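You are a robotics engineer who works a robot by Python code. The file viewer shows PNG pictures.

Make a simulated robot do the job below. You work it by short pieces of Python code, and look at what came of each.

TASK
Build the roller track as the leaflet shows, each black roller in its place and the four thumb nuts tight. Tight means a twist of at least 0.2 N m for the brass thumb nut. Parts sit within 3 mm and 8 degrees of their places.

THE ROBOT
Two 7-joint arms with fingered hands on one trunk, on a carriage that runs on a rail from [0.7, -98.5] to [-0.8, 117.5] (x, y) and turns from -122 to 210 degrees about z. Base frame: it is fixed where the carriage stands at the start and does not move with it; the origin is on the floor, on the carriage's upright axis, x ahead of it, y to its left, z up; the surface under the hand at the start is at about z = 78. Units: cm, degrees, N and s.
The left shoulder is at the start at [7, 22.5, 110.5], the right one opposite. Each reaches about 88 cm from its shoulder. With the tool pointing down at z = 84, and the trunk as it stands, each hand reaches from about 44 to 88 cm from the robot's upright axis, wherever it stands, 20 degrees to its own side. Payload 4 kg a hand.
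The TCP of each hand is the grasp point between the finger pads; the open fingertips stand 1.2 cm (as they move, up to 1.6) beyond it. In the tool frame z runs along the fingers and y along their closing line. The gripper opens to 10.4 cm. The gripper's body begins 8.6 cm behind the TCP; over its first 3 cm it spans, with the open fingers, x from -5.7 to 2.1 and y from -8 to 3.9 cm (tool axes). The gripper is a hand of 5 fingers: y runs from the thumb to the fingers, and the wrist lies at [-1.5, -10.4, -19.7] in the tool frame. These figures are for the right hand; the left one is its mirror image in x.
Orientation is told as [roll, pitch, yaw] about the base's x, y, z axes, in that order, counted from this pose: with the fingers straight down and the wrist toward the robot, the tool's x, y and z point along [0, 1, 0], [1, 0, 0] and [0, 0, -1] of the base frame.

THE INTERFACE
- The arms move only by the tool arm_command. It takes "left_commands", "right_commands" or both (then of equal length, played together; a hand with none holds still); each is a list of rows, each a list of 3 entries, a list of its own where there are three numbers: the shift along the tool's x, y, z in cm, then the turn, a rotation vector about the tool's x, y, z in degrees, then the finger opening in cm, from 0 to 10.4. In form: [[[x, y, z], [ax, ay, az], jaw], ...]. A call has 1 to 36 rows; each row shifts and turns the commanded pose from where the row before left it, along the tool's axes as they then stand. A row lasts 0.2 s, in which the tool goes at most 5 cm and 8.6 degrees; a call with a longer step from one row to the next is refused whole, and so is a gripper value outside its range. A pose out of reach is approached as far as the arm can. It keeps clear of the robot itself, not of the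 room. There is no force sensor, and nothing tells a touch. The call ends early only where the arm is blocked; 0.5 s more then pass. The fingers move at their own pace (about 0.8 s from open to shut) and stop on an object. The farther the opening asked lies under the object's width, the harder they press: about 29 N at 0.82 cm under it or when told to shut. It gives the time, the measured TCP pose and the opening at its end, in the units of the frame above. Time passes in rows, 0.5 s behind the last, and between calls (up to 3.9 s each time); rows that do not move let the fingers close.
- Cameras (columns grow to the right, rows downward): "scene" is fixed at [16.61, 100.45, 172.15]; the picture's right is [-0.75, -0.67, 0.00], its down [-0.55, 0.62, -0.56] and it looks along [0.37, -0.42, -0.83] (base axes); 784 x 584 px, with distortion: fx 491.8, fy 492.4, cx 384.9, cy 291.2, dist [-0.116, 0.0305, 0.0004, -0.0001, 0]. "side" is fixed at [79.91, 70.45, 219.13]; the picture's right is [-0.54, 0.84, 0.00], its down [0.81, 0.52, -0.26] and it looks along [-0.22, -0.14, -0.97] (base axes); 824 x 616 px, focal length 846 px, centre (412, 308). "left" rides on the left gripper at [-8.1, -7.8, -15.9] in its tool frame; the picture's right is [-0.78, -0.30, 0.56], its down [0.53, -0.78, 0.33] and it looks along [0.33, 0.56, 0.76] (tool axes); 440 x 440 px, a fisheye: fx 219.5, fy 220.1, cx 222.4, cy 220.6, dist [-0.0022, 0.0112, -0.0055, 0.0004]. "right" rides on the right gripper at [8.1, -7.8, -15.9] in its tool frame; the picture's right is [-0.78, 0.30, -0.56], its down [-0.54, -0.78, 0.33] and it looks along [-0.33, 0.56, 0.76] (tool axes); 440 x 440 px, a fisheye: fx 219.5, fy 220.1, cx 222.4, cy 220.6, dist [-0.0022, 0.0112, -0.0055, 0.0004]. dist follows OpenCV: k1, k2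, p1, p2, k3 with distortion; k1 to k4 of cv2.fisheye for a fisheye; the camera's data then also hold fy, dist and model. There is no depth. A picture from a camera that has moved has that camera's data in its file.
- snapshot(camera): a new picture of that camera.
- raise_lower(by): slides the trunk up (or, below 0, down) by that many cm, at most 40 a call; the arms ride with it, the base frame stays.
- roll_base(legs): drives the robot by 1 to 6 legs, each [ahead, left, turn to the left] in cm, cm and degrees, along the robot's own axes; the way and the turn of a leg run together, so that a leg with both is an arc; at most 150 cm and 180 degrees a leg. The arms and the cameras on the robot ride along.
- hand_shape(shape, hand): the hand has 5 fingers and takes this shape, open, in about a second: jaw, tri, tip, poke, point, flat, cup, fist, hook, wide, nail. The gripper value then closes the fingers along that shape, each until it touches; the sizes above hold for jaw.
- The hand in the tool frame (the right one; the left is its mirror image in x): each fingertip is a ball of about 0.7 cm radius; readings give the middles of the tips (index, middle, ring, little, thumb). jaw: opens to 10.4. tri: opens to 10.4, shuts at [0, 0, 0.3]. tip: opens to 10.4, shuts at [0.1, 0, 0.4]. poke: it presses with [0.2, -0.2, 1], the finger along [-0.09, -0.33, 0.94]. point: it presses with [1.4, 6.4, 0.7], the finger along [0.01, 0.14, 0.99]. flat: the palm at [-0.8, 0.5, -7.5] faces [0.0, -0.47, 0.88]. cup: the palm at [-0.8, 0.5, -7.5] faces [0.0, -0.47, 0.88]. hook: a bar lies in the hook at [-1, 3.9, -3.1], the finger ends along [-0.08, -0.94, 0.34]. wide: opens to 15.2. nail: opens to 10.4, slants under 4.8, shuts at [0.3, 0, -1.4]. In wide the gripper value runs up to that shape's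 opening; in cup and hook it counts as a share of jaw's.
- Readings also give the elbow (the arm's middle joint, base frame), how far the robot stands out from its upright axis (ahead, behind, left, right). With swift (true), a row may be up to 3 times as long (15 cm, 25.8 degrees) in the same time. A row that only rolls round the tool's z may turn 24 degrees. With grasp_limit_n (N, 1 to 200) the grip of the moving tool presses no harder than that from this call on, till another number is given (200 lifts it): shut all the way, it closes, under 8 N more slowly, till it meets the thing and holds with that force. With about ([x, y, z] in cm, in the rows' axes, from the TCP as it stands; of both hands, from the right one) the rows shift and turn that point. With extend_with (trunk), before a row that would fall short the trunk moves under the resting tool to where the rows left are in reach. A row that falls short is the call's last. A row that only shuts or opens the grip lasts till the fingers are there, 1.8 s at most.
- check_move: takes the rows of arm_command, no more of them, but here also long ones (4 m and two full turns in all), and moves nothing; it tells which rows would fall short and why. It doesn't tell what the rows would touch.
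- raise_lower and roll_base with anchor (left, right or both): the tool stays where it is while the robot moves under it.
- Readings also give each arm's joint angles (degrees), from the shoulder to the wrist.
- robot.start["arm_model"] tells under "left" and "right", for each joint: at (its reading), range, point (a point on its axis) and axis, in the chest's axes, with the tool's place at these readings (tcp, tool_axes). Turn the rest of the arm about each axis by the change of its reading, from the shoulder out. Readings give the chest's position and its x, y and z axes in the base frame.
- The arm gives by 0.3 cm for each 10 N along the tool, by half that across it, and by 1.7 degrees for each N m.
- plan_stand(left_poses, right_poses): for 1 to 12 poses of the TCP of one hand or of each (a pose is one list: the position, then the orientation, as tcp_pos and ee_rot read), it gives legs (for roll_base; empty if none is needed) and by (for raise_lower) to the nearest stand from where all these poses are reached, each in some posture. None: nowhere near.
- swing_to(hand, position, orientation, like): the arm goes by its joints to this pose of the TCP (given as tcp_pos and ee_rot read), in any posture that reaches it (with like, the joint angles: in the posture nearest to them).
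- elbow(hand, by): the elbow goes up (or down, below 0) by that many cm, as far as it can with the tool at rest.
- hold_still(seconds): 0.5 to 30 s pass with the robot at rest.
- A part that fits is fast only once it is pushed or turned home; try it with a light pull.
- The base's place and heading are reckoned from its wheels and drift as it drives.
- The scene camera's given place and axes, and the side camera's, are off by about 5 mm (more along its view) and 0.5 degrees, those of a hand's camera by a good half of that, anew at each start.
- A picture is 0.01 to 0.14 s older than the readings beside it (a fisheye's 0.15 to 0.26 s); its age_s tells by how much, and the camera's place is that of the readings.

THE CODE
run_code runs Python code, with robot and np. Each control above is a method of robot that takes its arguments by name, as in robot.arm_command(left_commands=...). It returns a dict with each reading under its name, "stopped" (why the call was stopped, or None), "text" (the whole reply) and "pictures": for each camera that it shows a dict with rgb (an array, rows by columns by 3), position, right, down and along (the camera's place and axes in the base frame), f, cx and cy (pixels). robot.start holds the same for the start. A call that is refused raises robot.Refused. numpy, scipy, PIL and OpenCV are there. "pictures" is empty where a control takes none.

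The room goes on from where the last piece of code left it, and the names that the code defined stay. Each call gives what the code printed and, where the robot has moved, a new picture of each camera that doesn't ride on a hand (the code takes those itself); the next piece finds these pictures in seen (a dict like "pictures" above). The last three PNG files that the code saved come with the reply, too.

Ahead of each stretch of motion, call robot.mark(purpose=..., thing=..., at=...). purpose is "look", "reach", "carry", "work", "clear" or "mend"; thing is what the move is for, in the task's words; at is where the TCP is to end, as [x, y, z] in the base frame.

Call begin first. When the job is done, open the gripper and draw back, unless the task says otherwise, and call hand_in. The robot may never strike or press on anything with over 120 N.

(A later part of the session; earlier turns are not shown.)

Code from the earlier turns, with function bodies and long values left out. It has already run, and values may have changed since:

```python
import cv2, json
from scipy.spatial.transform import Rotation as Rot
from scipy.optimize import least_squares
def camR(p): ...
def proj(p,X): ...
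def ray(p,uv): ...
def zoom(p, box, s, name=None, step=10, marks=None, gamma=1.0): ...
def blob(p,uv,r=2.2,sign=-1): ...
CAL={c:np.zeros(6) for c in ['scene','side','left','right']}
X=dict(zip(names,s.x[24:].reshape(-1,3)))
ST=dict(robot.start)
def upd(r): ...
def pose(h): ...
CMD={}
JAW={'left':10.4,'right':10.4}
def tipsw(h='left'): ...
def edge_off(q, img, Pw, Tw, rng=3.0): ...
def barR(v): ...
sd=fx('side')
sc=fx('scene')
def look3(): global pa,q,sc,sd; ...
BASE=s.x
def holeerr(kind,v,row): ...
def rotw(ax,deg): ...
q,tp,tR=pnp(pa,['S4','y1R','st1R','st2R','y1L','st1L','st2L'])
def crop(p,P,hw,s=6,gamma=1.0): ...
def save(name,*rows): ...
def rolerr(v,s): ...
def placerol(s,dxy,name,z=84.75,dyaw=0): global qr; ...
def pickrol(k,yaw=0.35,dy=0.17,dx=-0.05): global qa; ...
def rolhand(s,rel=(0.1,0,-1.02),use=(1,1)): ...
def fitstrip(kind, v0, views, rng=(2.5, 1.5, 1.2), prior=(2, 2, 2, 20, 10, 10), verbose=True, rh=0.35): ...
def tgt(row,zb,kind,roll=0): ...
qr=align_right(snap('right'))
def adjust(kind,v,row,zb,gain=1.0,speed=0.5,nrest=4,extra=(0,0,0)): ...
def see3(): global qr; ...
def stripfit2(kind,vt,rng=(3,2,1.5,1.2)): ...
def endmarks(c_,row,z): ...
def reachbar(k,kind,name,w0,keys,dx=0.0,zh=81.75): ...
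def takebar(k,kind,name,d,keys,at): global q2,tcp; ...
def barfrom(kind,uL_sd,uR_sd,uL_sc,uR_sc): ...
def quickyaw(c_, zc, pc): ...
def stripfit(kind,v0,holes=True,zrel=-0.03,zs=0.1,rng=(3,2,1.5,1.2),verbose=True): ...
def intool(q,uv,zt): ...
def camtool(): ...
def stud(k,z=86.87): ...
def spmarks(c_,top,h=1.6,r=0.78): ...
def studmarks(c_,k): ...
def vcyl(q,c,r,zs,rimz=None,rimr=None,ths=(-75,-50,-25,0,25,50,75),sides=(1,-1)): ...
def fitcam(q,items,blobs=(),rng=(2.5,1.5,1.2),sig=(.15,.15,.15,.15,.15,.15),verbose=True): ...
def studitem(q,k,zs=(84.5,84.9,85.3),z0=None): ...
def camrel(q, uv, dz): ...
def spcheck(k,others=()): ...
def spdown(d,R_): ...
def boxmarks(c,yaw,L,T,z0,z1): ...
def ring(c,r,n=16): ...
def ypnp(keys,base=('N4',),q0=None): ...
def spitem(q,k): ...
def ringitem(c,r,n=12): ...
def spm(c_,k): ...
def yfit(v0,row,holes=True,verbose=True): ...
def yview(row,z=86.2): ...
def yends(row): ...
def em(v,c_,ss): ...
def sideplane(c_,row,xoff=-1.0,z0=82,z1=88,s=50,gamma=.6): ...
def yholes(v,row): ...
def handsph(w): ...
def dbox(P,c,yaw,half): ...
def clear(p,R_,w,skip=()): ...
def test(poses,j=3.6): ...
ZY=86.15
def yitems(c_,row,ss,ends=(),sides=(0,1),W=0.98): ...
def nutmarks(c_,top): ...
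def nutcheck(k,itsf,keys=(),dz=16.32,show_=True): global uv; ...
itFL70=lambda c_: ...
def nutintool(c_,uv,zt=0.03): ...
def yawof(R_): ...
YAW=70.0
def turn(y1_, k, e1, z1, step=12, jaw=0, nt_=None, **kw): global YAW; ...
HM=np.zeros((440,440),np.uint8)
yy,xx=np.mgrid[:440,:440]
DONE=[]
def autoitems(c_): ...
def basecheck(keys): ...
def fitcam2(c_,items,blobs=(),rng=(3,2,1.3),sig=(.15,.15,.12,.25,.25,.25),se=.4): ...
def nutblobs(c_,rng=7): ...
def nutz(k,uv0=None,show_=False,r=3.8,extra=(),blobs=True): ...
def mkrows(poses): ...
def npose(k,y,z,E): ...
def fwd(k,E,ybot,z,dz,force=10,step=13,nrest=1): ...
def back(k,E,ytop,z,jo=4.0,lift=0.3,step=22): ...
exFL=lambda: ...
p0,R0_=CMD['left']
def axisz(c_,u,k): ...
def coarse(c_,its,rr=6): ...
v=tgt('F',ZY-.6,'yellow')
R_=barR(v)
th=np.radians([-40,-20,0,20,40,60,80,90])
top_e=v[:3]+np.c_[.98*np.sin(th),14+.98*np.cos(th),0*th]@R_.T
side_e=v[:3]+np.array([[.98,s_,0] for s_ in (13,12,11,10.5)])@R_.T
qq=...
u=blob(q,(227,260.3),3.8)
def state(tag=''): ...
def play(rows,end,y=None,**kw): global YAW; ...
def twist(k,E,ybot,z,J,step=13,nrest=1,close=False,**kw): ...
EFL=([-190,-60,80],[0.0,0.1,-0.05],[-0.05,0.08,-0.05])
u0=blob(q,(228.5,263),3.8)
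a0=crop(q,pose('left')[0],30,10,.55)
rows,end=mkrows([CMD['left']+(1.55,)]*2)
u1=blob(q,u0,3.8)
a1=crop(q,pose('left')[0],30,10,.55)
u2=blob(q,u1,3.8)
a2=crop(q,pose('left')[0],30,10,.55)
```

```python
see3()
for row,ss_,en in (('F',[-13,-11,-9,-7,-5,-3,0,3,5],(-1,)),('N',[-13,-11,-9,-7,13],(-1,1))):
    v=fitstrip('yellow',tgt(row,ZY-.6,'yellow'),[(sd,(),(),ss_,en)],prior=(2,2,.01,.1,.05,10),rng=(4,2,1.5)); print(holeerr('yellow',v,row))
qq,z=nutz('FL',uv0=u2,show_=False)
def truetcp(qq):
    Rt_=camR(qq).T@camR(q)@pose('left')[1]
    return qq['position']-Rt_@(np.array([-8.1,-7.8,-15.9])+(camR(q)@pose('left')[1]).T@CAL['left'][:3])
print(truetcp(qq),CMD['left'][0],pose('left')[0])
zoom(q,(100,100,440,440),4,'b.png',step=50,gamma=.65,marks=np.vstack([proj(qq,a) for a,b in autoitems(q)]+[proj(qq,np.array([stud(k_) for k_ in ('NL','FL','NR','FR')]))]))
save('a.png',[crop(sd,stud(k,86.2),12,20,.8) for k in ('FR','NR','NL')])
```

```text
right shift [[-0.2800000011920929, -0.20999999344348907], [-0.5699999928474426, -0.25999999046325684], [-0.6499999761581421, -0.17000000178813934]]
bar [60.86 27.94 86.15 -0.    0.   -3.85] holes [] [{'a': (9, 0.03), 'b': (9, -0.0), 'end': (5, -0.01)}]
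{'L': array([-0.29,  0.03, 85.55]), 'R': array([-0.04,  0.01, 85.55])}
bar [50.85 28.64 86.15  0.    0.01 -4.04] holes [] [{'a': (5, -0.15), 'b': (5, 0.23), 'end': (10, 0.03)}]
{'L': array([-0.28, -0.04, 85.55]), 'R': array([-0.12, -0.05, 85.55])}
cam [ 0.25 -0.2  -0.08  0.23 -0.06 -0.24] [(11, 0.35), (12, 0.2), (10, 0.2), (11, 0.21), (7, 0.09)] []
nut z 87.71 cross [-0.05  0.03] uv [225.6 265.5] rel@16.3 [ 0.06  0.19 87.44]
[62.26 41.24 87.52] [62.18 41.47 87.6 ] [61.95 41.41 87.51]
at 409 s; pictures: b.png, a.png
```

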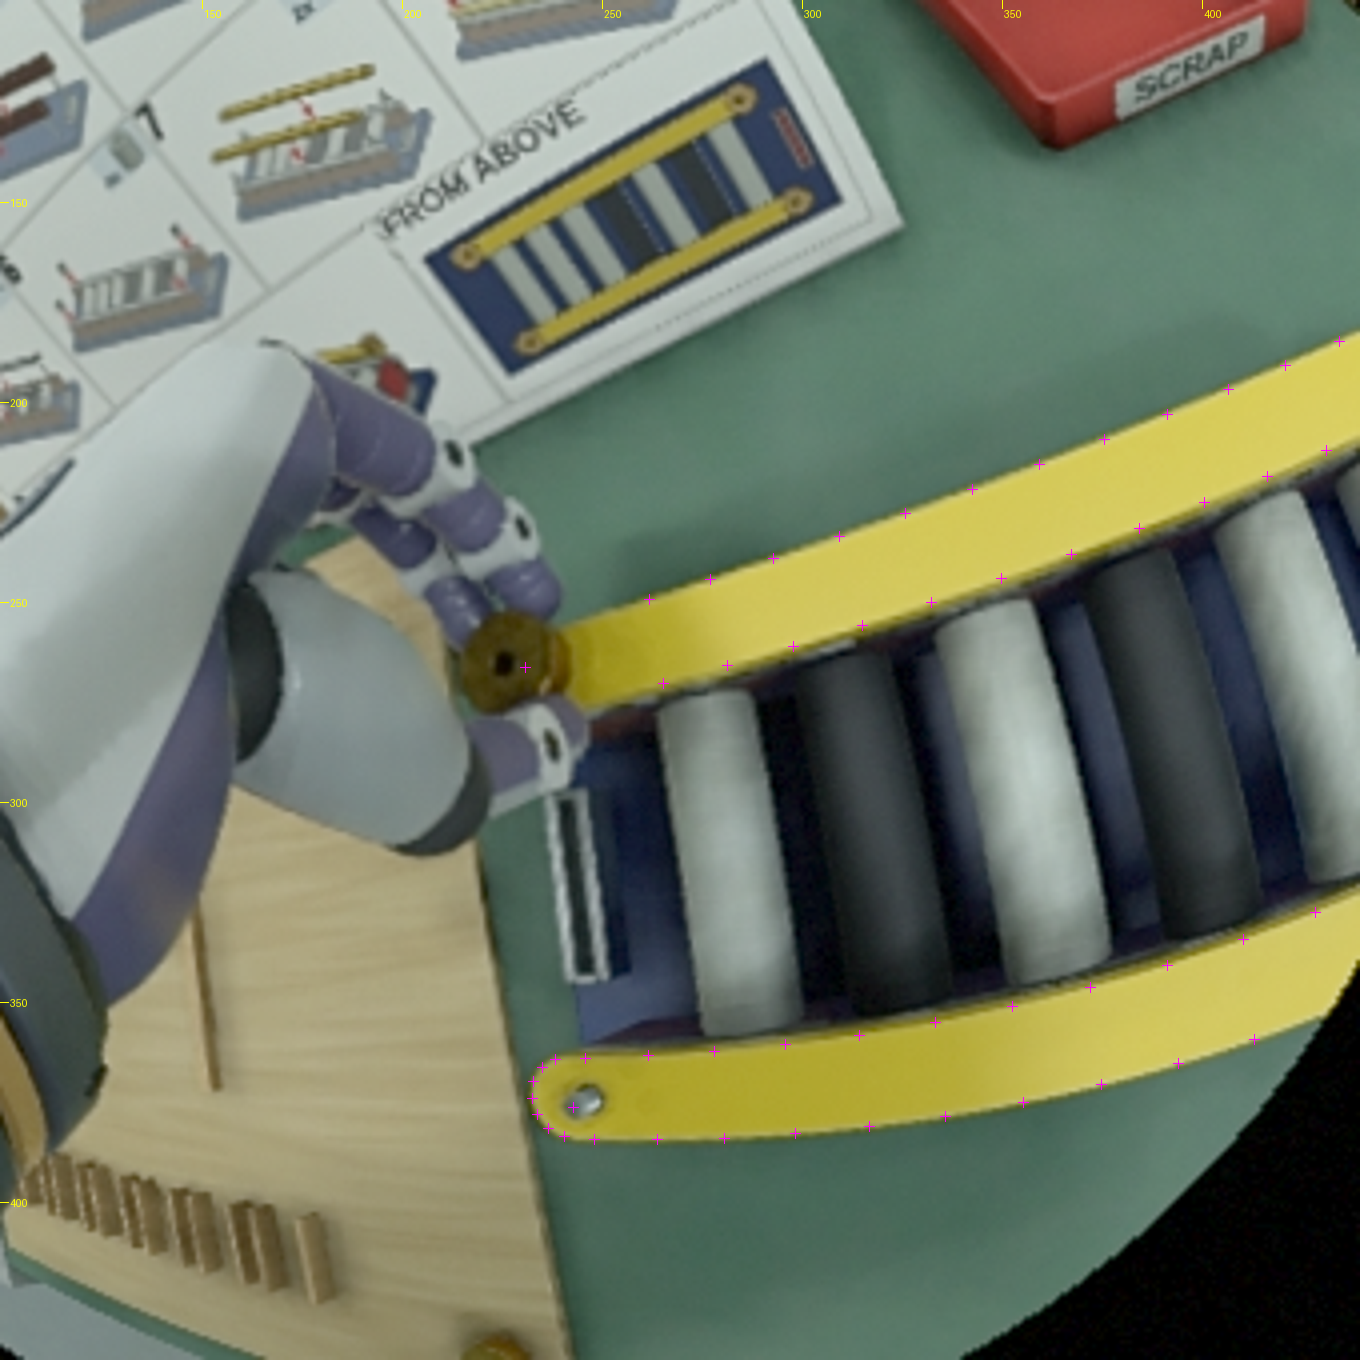

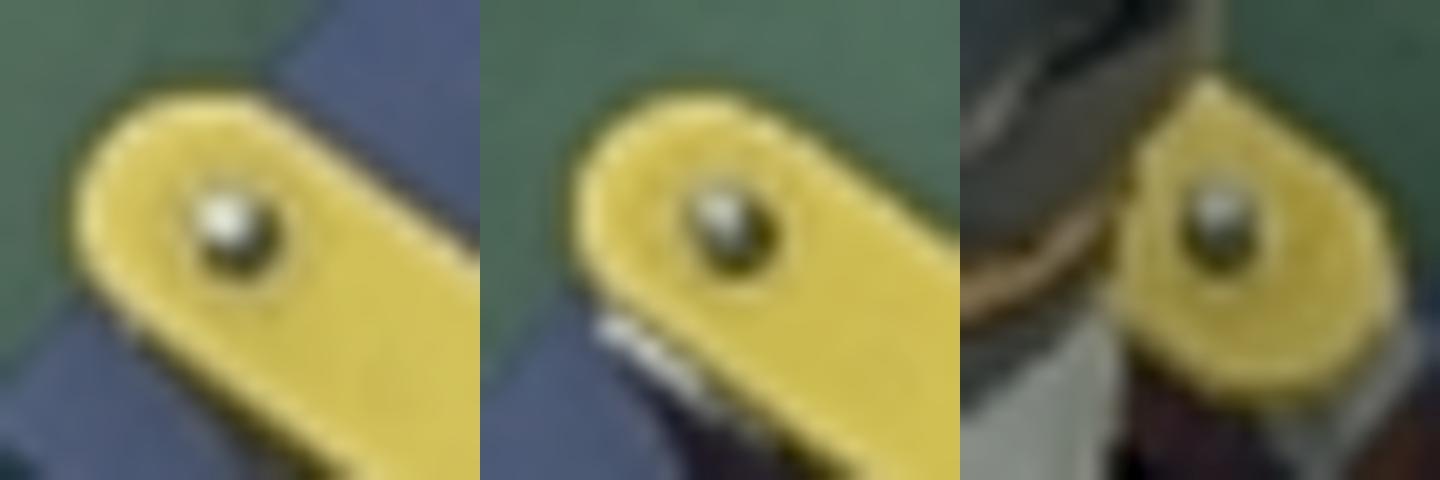

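```python
BASE0=np.array(BASE,float).copy()
BASE=np.array([55.92,28.30,-3.95]); print(stud('FL'), tgt('F',85.5,'yellow'))
def twist(k,E,ybot,z,J,step=13,nrest=1,close=False,**kw):
    p0,R0_=CMD['left']; n=int(np.ceil((YAW-ybot)/step)); P=[(p0,R0_,J)] if close else []
    z0=p0[2]; d0=p0-npose(k,YAW,z0,E)[0]; m=max(1,np.ceil(np.linalg.norm(d0)/.05))
    for i in range(1,n+1):
        p,R_=npose(k,YAW+(ybot-YAW)*i/n,z0+(z-z0)*i/n,E); P.append((p+d0*max(0,1-i/m),R_,J))
    P+=[P[-1]]*nrest
    rows,end=mkrows(P); play(rows,end,ybot,**kw)
EFL=([-190,-60,10,80],[-0.12,0.05,-0.08,-0.13],[-0.05,0.08,0.1,0.0])
twist('FL',EFL,-90,87.66,1.55,nrest=2)
see3(); qq,z=nutz('FL',uv0=(227,263.5)); print(truetcp(qq)-CMD['left'][0]); a0=crop(q,pose('left')[0],30,12,.55)
save('a.png',[a0])
```

```text
[61.84 41.42 86.87] [60.91 27.96 86.1   0.    0.   -3.95]
t 411.7 yaw -90 err tool [-0.28 -0.06  0.06] rot [-0.1  0.1 -0.1] w 1.75 tips [[-0.93, 1.22], [0.85, 1.51], [-0.03, -1.76]]
right shift [[-0.20000000298023224, -0.15000000596046448], [-0.4399999976158142, -0.23999999463558197], [-0.5, -0.09000000357627869]]
cam [-0.14 -0.01 -0.07 -0.04 -0.15  0.47] [(5, 0.22), (3, 0.23), (12, 0.24), (12, 0.36), (7, 0.07)] [[-0.1, -0.1], [-0.1, 0.0]]
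nut z 87.63 cross [-0. -0.] uv [225.8 263.9] rel@16.3 [ 0.03 -0.03 87.57]
[-0.34  0.02 -0.02]
at 412 s; pictures: scene, side, a.png
```

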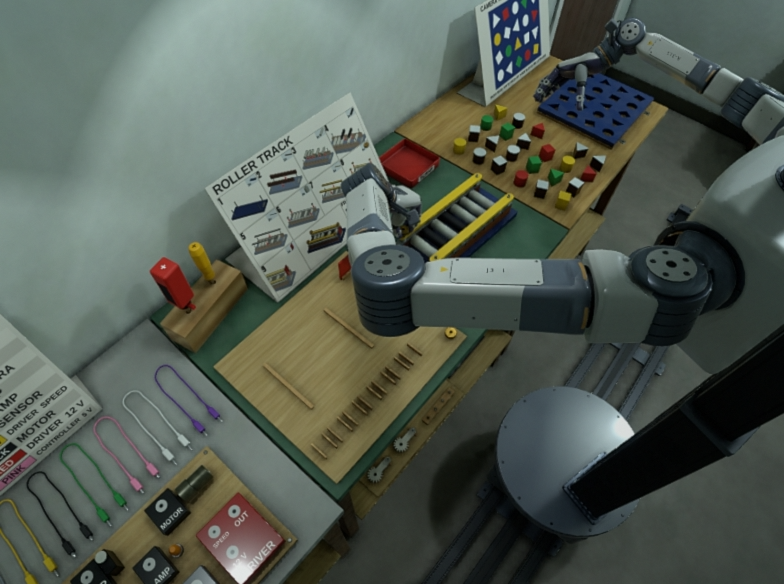

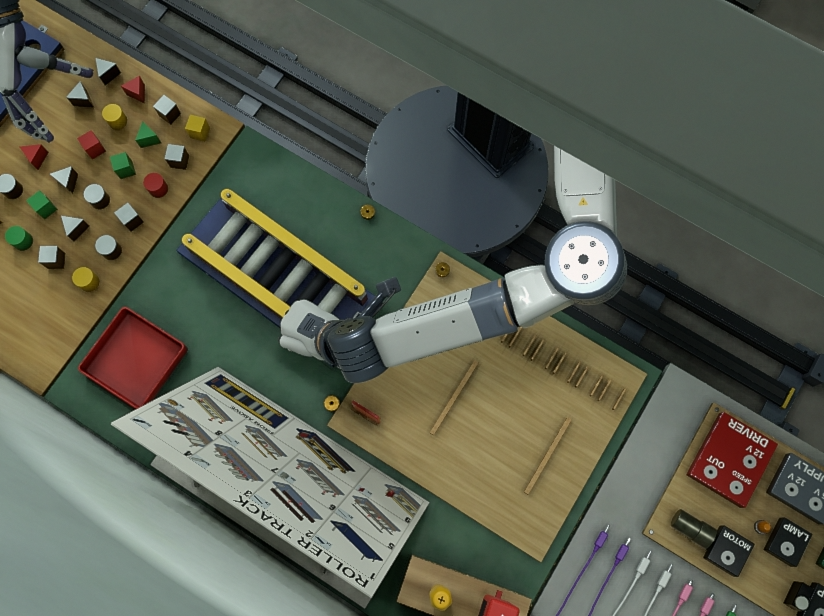

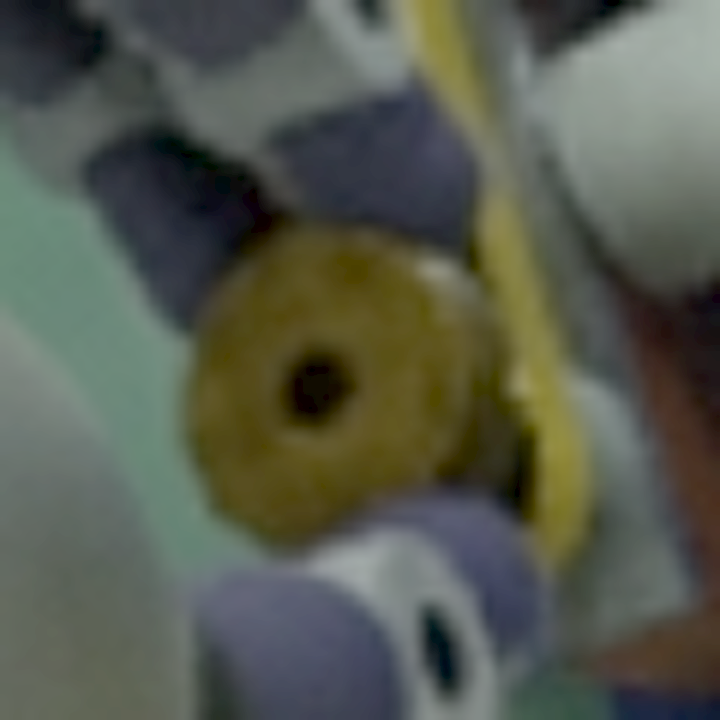

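```python
NT0=np.array([0.0,-0.14,0.0])
nt=nutintool(q,blob(q,(226,264),3.8),0.0); print(nt)
twist('FL',EFL,-195,87.62,1.55,nrest=1)
nt=NT0.copy()
back('FL',EFL,75,87.66,jo=4.2,lift=.25)
see3(); qq,z=nutz('FL',uv0=(228,263.5)); tt=truetcp(qq); print(tt-CMD['left'][0], nutintool(q,blob(q,(228,263.5),3.8),tt[2]-z))
save('a.png',[crop(q,pose('left')[0],30,12,.55)])
```

```text
[ 0.27 -0.05  0.  ]
t 414.1 yaw -195 err tool [-0.01 -0.01 -0.07] rot [ 0.14 -0.24  0.1 ] w 1.66 tips [[-0.93, 1.22], [0.85, 1.51], [-0.13, -1.87]]
t 418.8 yaw 75 err tool [ 0.04  0.03 -0.14] rot [ 0.1  -0.03  0.2 ] w 4.08 tips [[-0.92, 2.8], [0.77, 2.75], [0.05, -2.92]]
right shift [[-0.41999998688697815, -0.33000001311302185], [-0.7300000190734863, -0.23999999463558197], [-0.8100000023841858, -0.23999999463558197]]
cam [ 0.26  0.03 -0.05  0.09 -0.03 -1.12] [(9, 0.24), (10, 0.13), (9, 0.16), (9, 0.21)] [[-6.0, 4.8], [-0.0, -0.1]]
nut z 87.69 cross [0.03 0.02] uv [227.9 263.8] rel@16.3 [ 0.02  0.03 87.67]
[ 0.24 -0.07  0.06] [ 0.1  -0.09  0.03]
at 419 s; pictures: scene, side, a.png
```

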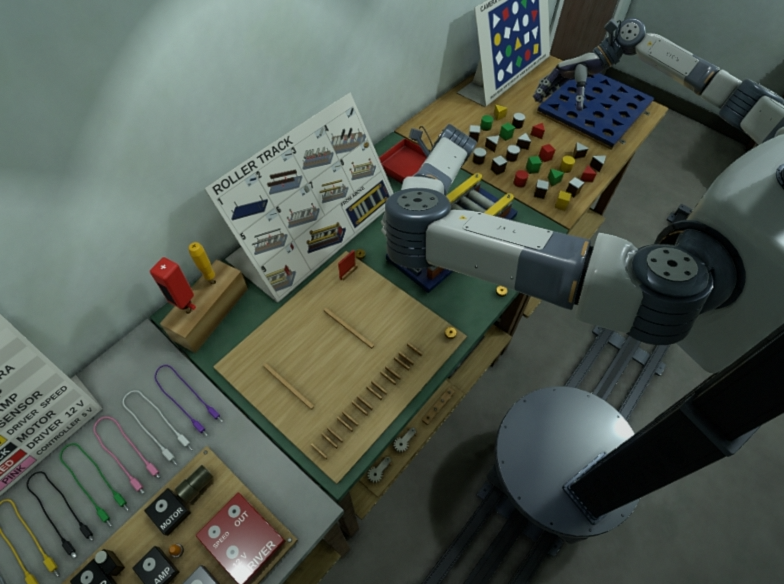

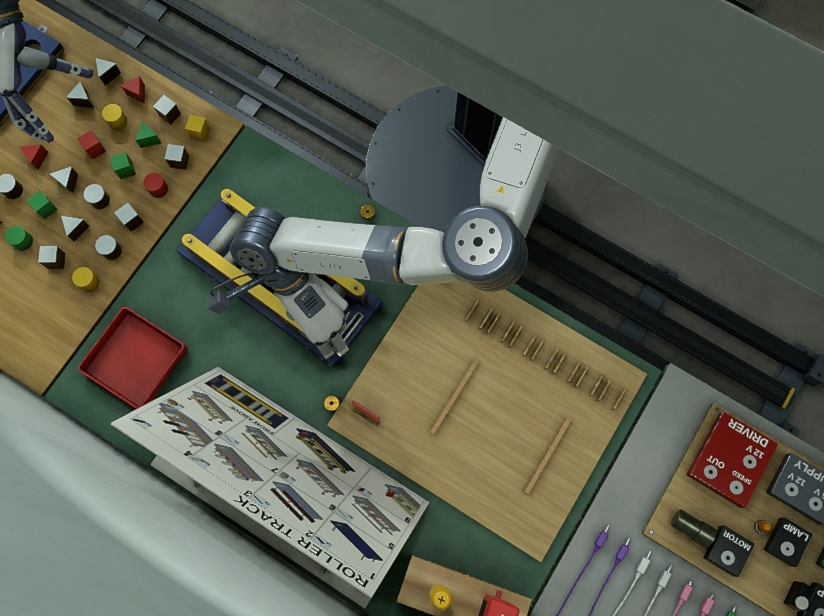

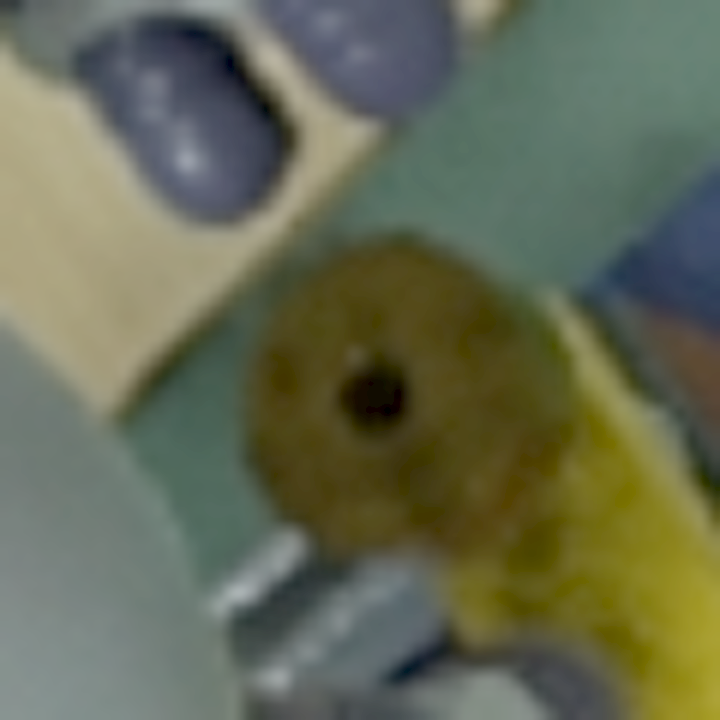

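```python
def stroke(k,E,ybot,z,J,zt=0.0,step=14,nrest=2):
    # close on the nut where it stands, then turn about its axis as the hand camera sees it
    global nt
    rows,end=mkrows([CMD['left']+(J,)]); play(rows,end)
    look3(); u=blob(q,(228,263.3),3.8); nt=nutintool(q,u,zt); print('uv',u,'nt',nt)
    twist(k,E,ybot,z,J,step=step,nrest=nrest)
    look3(); print('uv',blob(q,u,3.8))
stroke('FL',EFL,-195,87.58,1.55)
see3(); print(axisz(sc,blob(sc,proj(sc,stud('FL',87.5)),2.2),'FL'))
save('a.png',[crop(q,pose('left')[0],30,12,.55),crop(sc,stud('FL',87),15,24,.6)])
```

```text
t 420.1 yaw 75 err tool [-0.01 -0.19 -0.07] rot [0.03 0.1  0.  ] w 1.73 tips [[-0.78, 1.44], [0.9, 1.49], [-0.17, -1.59]]
uv [227.36 262.2 ] nt [0.1  0.07 0.  ]
t 424.8 yaw -195 err tool [-0.13  0.03 -0.16] rot [-0.17  0.15  0.3 ] w 1.94 tips [[-0.84, 1.35], [0.9, 1.49], [-0.12, -1.74]]
uv [227.64 263.14]
right shift [[-0.27000001072883606, -0.23999999463558197], [-0.5299999713897705, -0.2199999988079071], [-0.5600000023841858, -0.1899999976158142]]
(np.float64(87.03), array([0.51, 0.4 ]))
at 425 s; pictures: scene, side, a.png
```

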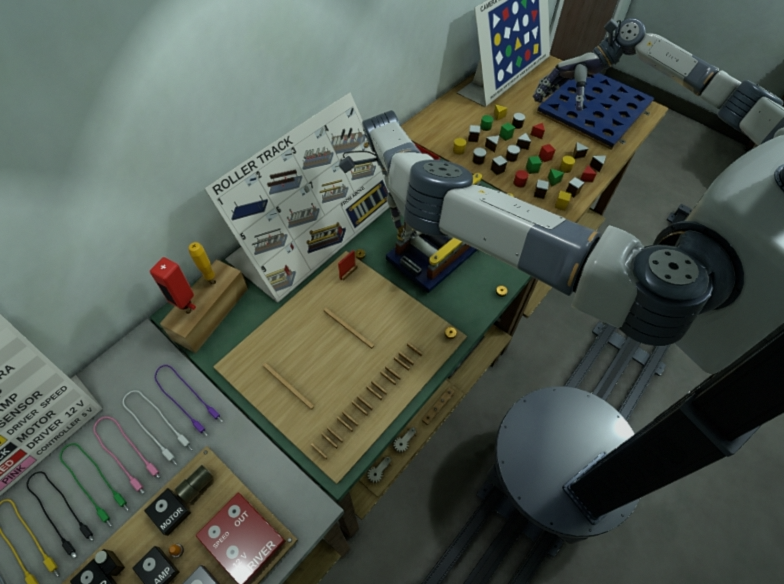

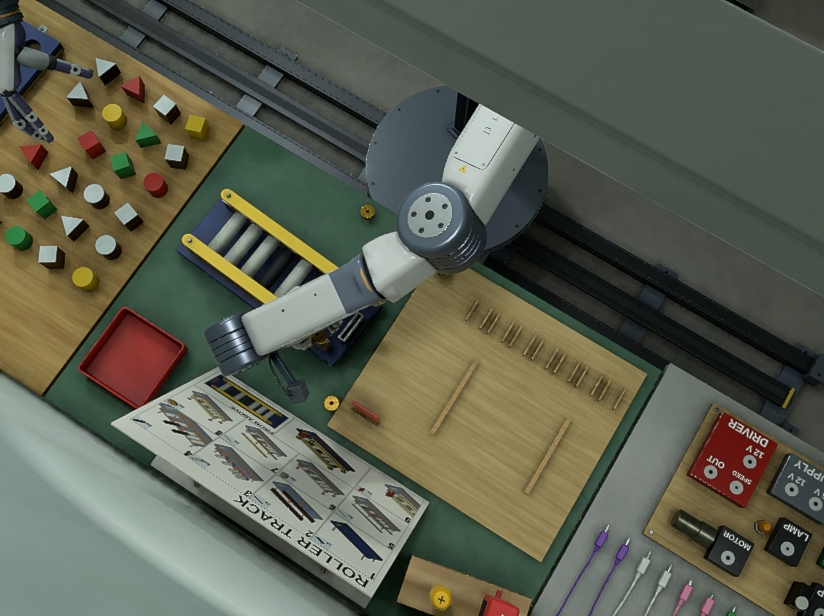

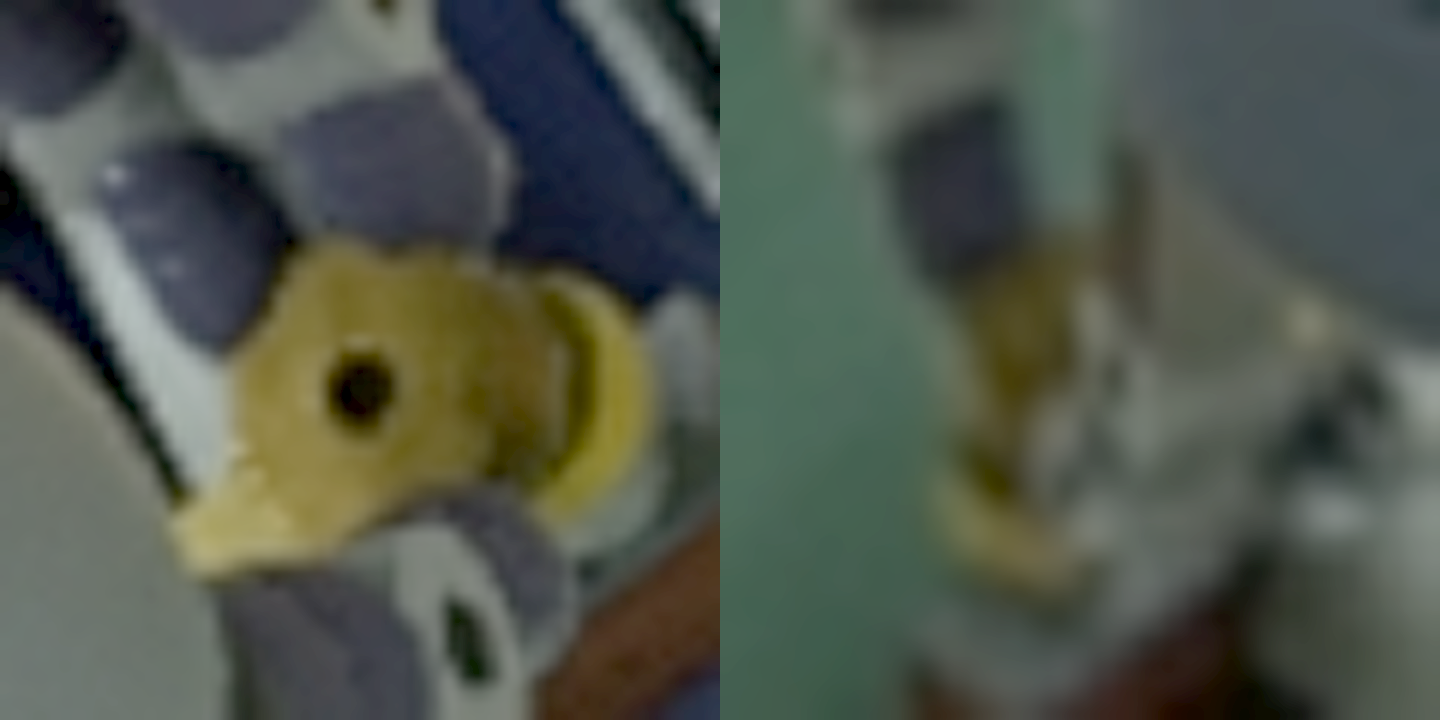

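```python
def endoutline(c_,k,smin=9.5):
    row=k[0]; sg=1 if k[1]=='L' else -1; v=tgt(row,ZY-.6,'yellow'); R_=barR(v); W=.98; P=[];T_=[]
    pts=[([W*np.sin(t),sg*(14+W*np.cos(t))],[np.sin(t),sg*np.cos(t)]) for t in np.radians(np.arange(-90,91,15))]+[([W*a,sg*s_],[a,0]) for a in (1,-1) for s_ in np.arange(13.5,smin,-.6)]
    for p,n in pts:
        pw=v[:3]+R_@[p[0],p[1],0]; nw=R_@[n[0],n[1],0]; P.append(pw); T_.append(np.cross([0,0,1],nw))
        dd=c_['position']-pw
        if nw@dd/np.linalg.norm(dd)>0.3: P.append(pw-[0,0,.6]); T_.append(T_[-1])
    return np.array(P),np.array(T_)
def localz(k,u,show_=True,rr=5,zg=87.5):
    P,T_=endoutline(q,k); uu=proj(q,P); t=proj(q,P+.05*T_)-uu; n=np.c_[-t[:,1],t[:,0]]/np.linalg.norm(t,axis=1)[:,None]
    g=cv2.GaussianBlur(q['rgb'].astype(np.float32),(0,0),.6)
    samp=lambda p: cv2.remap(g,p[:,0].astype(np.float32)[None],p[:,1].astype(np.float32)[None],cv2.INTER_LINEAR)[0]
    # mask: the nut's disc and the fingers
    M=np.zeros((440,440),np.uint8); cv2.circle(M,(int(u[0]+.5),int(u[1]+.5)),14,1,-1); cv2.circle(M,(int(u[0]+4.5),int(u[1]+2)),14,1,-1)
    for tp in proj(q,tipsw()[[0,1,4]]): cv2.circle(M,(int(tp[0]),int(tp[1])),11,1,-1)
    M|=(HM>0)&(np.hypot(xx-232,yy-262)>30)
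    best=[]
    for dx in np.arange(-rr,rr+.01,.25):
        for dy in np.arange(-rr,rr+.01,.25):
            p=uu+[dx,dy]; ui=np.round(p).astype(int).clip(0,439); ok=M[ui[:,1],ui[:,0]]==0
            s=np.sqrt(np.linalg.norm(samp(p+.8*n)-samp(p-.8*n),axis=1))[ok]; best.append((s.mean() if ok.sum()>8 else 0,dx,dy,ok.sum()))
    s,dx,dy,no=max(best); z,cr=axisz(q,np.array(u)-[dx,dy],k); print('local shift',dx,dy,no,'nut z',z,'cross',cr)
    if show_: zoom(q,(200,235,265,298),16,'b.png',step=10,gamma=.6,marks=np.vstack([uu,proj(q,ring(stud(k,z),1.2,12))])+[dx,dy])
    return z
z=localz('FL',blob(q,(227.6,263.1),3.8))
```

```text
local shift -1.25 1.0 20 nut z 87.5 cross [-0.05  0.09]
at 425 s; pictures: b.png
```

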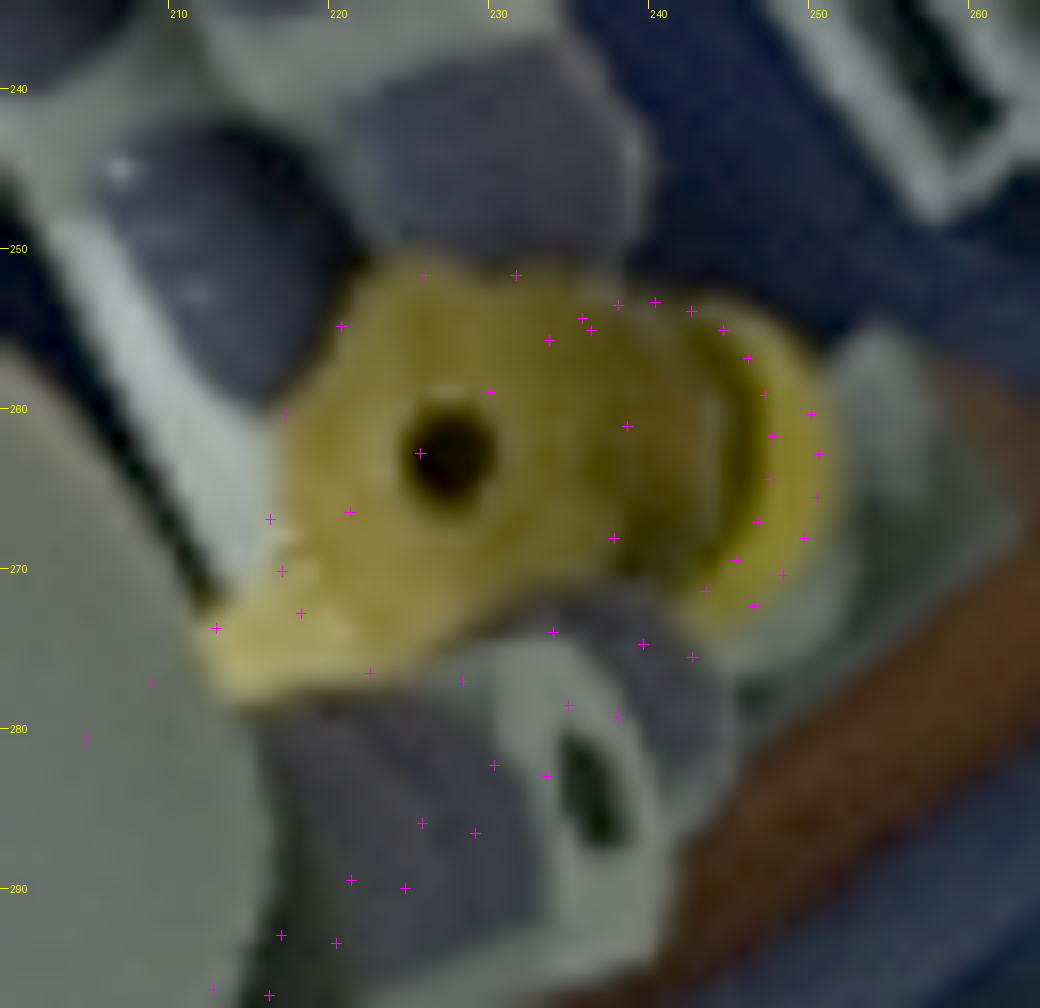

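```python
def yawerr(): return np.degrees(Rot.from_matrix(pose('left')[1]@CMD['left'][1].T).as_rotvec())[2]
def feel(k,E,ys,z,J,zt=0.1,close=True,step=14):
    global nt
    if close:
        rows,end=mkrows([CMD['left']+(J,)]); play(rows,end)
        look3(); u=blob(q,(228,263.3),3.8); nt=nutintool(q,u,zt); print('uv',u,'nt',nt)
    else: u=blob(q,(228,263.3),3.8)
    for y in ys:
        twist(k,E,y,z,J,step=step,nrest=1); look3(); u1=blob(q,u,3.8); print('   uv',u1)
        if yawerr()>0.42 or np.hypot(*(u1-u))>2.2: print('resists'); return True
    return False
nt=NT0.copy()
back('FL',EFL,75,87.58,jo=4.2,lift=.25)
look3(); print(nutintool(q,blob(q,(228,263.5),3.8),0.05))
hit=feel('FL',EFL,[5,-65,-130,-195],87.56,1.55,zt=0.05)
save('a.png',[crop(q,pose('left')[0],30,12,.55)])
```

```text
t 429.8 yaw 75 err tool [-0.03 -0.07 -0.24] rot [-0.07  0.12  0.3 ] w 4.29 tips [[-0.88, 2.79], [0.84, 2.86], [-0.03, -2.92]]
[ 0.   -0.07  0.05]
t 430.9 yaw 75 err tool [ 0.03 -0.24 -0.04] rot [-0.17  0.15  0.1 ] w 2.13 tips [[-0.82, 1.56], [0.96, 1.6], [-0.1, -1.52]]
uv [227.22 261.7 ] nt [0.07 0.12 0.05]
t 432.6 yaw 5 err tool [-0.05 -0.12 -0.27] rot [0.4  0.04 0.2 ] w 2.01 tips [[-0.85, 1.64], [0.87, 1.65], [-0.01, -1.59]]
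   uv [227.46 261.06]
t 434.4 yaw -65 err tool [-0.03 -0.03 -0.19] rot [0.31 0.04 0.2 ] w 1.96 tips [[-0.73, 1.52], [0.87, 1.65], [-0.01, -1.59]]
   uv [227.38 261.71]
t 436.1 yaw -130 err tool [ 0.   -0.12 -0.1 ] rot [0.13 0.15 0.2 ] w 1.98 tips [[-0.86, 1.48], [0.87, 1.65], [-0.01, -1.59]]
   uv [227.03 263.15]
t 437.6 yaw -195 err tool [-0.12 -0.07 -0.17] rot [-0.14  0.24  0.  ] w 1.91 tips [[-0.83, 1.55], [0.87, 1.65], [-0.14, -1.62]]
   uv [228.18 262.51]
at 438 s; pictures: scene, side, a.png
```

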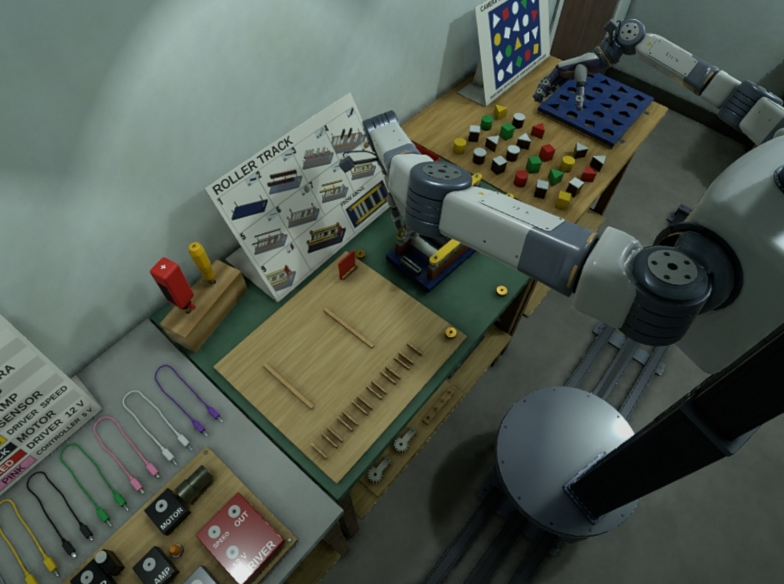

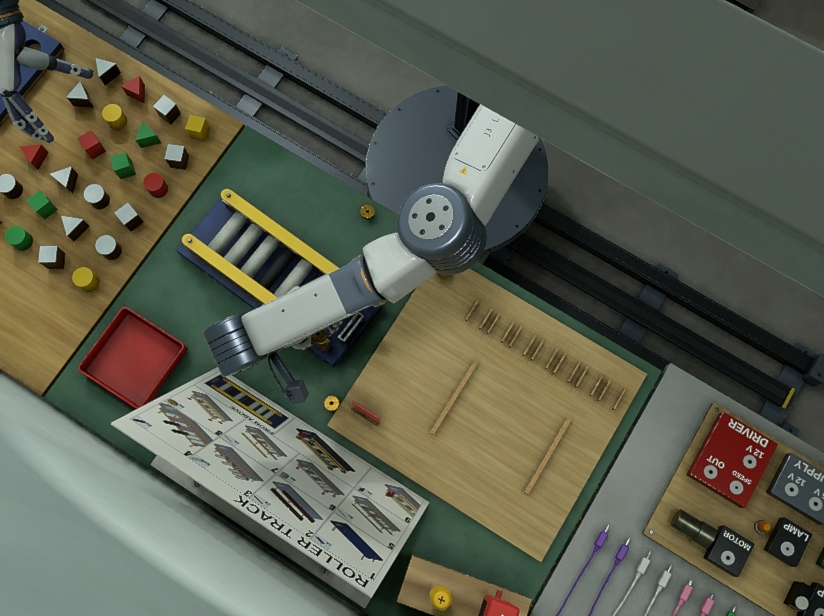

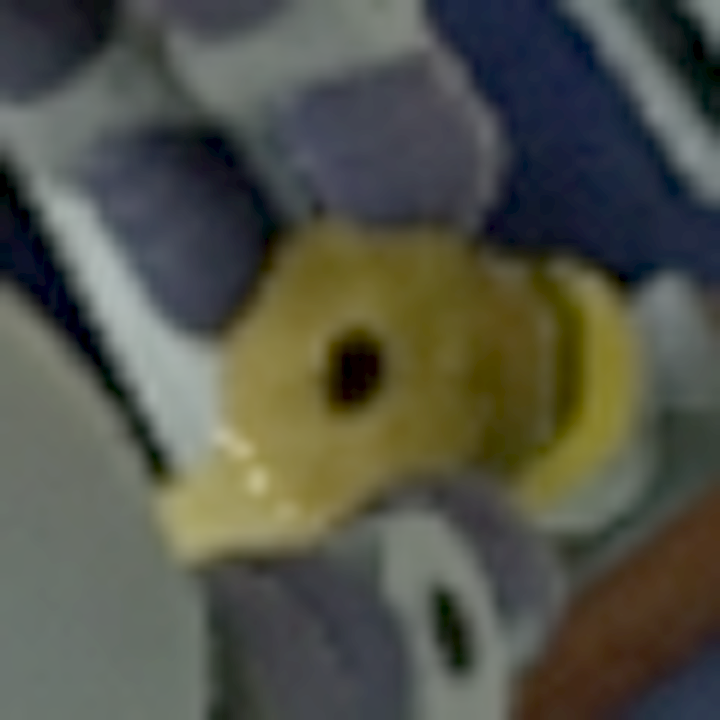

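```python
see3(); u=blob(q,(228,262.7),3.8); z=localz('FL',u)
qq=fitcam2(q,autoitems(q),nutblobs(q)[-1:],sig=(.15,.15,.15,.25,.25,1.)); print(truetcp(qq),CMD['left'][0],pose('left')[0]); print(tipsw())
def basefit(verbose=True):
    # base pose from whatever of the guides the side camera sees free
    img=sd['rgb']; hsv=cv2.cvtColor(img,cv2.COLOR_RGB2HSV); yel=((hsv[...,0]>20)&(hsv[...,0]<32)&(hsv[...,1]>110)&(hsv[...,2]>140)).astype(np.uint8)
    obs=[]; b0=np.array(BASE,float)
    def pts(b,row,L):
        a=np.radians(b[2]); R_=rotw([0,0,1],b[2]); return np.array([b[0],b[1],ZY])+(L+[5 if row=='F' else -5,0,0])@R_.T,R_
    b=b0.copy()
    for rg in (3,2,1.3):
        obs=[]
        for row in 'FN':
            L=[[a*.97,s_,0] for a in (1,-1) for s_ in np.arange(-11.5,11.6,1.)]; T_=[[0,1,0]]*len(L); I=[[a*.4,s_,0] for a in (1,-1) for s_ in np.arange(-11.5,11.6,1.)]
            for sg in (1,-1):
                if row+('L' if sg>0 else 'R') in DONE: continue
                for t in np.radians([-40,-20,0,20,40]): L.append([.97*np.sin(t),sg*(14+.97*np.cos(t)),0]); T_.append([np.cos(t),-sg*np.sin(t),0]); I.append([.5*np.sin(t),sg*(14+.5*np.cos(t)),0])
            L=np.array(L,float); P,R_=pts(b,row,L); ui=np.round(proj(sd,pts(b,row,np.array(I,float))[0])).astype(int); vis=yel[ui[:,1],ui[:,0]]>0
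            u_,n,ok=edge_off(sd,img.astype(np.float32),P,np.array(T_,float)@R_.T,rg); ok&=vis; obs.append((row,L[ok],u_[ok],n[ok]))
        b=least_squares(lambda b: np.concatenate([((proj(sd,pts(b,r_,L)[0])-u_)*n).sum(1)/.3 for r_,L,u_,n in obs]+[(b-b0)/[1,1,3]]),b,loss='cauchy').x
    b=b+[0.06,0.0,0]
    if verbose: print('base',b.round(2),[len(o[1]) for o in obs],'was',b0)
    return b
b_=basefit()
```

```text
right shift [[-0.3700000047683716, -0.28999999165534973], [-0.6299999952316284, -0.20999999344348907], [-0.6700000166893005, -0.18000000715255737]]
local shift -1.25 1.0 20 nut z 87.44 cross [-0.02  0.04]
cam [-0.03  0.08 -0.01  0.04  0.03  1.  ] [(4, 0.07)] [[0.0, -0.1]]
[61.94 41.53 87.77] [61.86 41.41 87.56] [61.95 41.51 87.73]
[[60.67 42.71 87.45]
 [60.13 41.1  87.45]
 [61.76 39.04 94.21]
 [61.65 37.81 94.77]
 [63.55 41.23 87.43]]
base [55.93 28.27 -3.95] [37, 47] was [55.92 28.3  -3.95]
at 438 s; pictures: b.png
```

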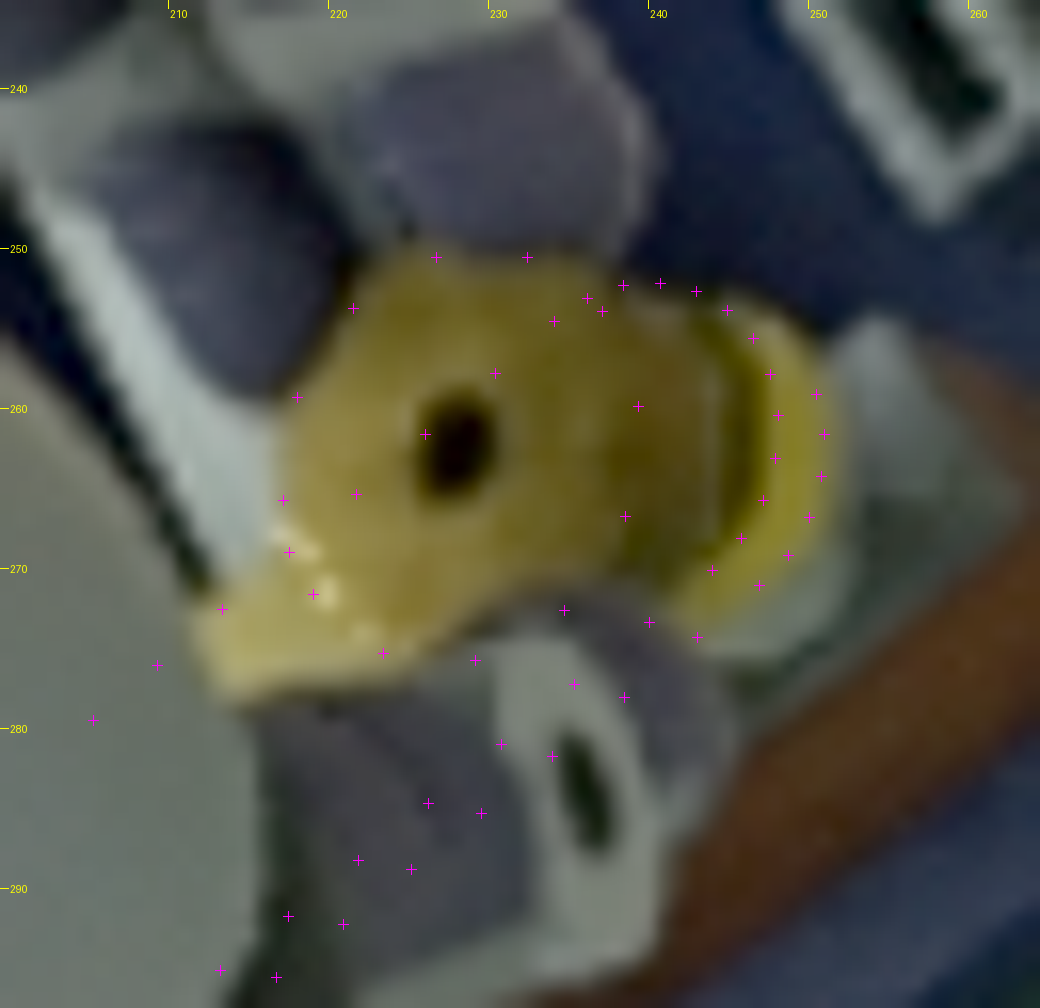

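```python
nt=NT0.copy()
p0,R0_=CMD['left']
P=[(p0,R0_,3.6)]+[npose('FL',y,z_,EFL)+(3.6,) for y,z_ in ((-187,87.5),(-179,87.4),(-171,87.3),(-164,87.2),(-164,87.2))]
rows,end=mkrows(P); play(rows,end,-164)
look3(); u=blob(q,(228,262.7),3.8); print(u,nutintool(q,u,-0.2)); a0=crop(q,pose('left')[0],30,10,.55)
rows,end=mkrows([CMD['left']+(1.2,)]); play(rows,end)
look3(); u=blob(q,u,3.8); nt=nutintool(q,u,-0.2); print(u,nt); a1=crop(q,pose('left')[0],30,10,.55)
twist('FL',EFL,-184,87.2,1.2,step=7,nrest=1); look3(); print(blob(q,u,3.8)); a2=crop(q,pose('left')[0],30,10,.55)
save('a.png',[a0,a1,a2])
```

```text
t 439.7 yaw -164 err tool [-0.17  0.05 -0.22] rot [ 0.15 -0.16  0.5 ] w 3.66 tips [[-0.87, 2.46], [0.87, 2.51], [-0.02, -2.55]]
[227.21 265.79] [ 0.1  -0.38 -0.2 ]
t 441.0 yaw -164 err tool [-0.07 -0.04 -0.07] rot [ 0.08 -0.29  0.3 ] w 1.98 tips [[-0.8, 1.39], [1.07, 1.25], [0.04, -1.71]]
[226.   262.36] [ 0.14 -0.01 -0.2 ]
t 442.0 yaw -184 err tool [ 0.07  0.06 -0.1 ] rot [-0.12 -0.29  0.4 ] w 1.9 tips [[-0.8, 1.54], [1.07, 1.25], [0.07, -1.72]]
[226.45 262.36]
at 442 s; pictures: scene, side, a.png
```

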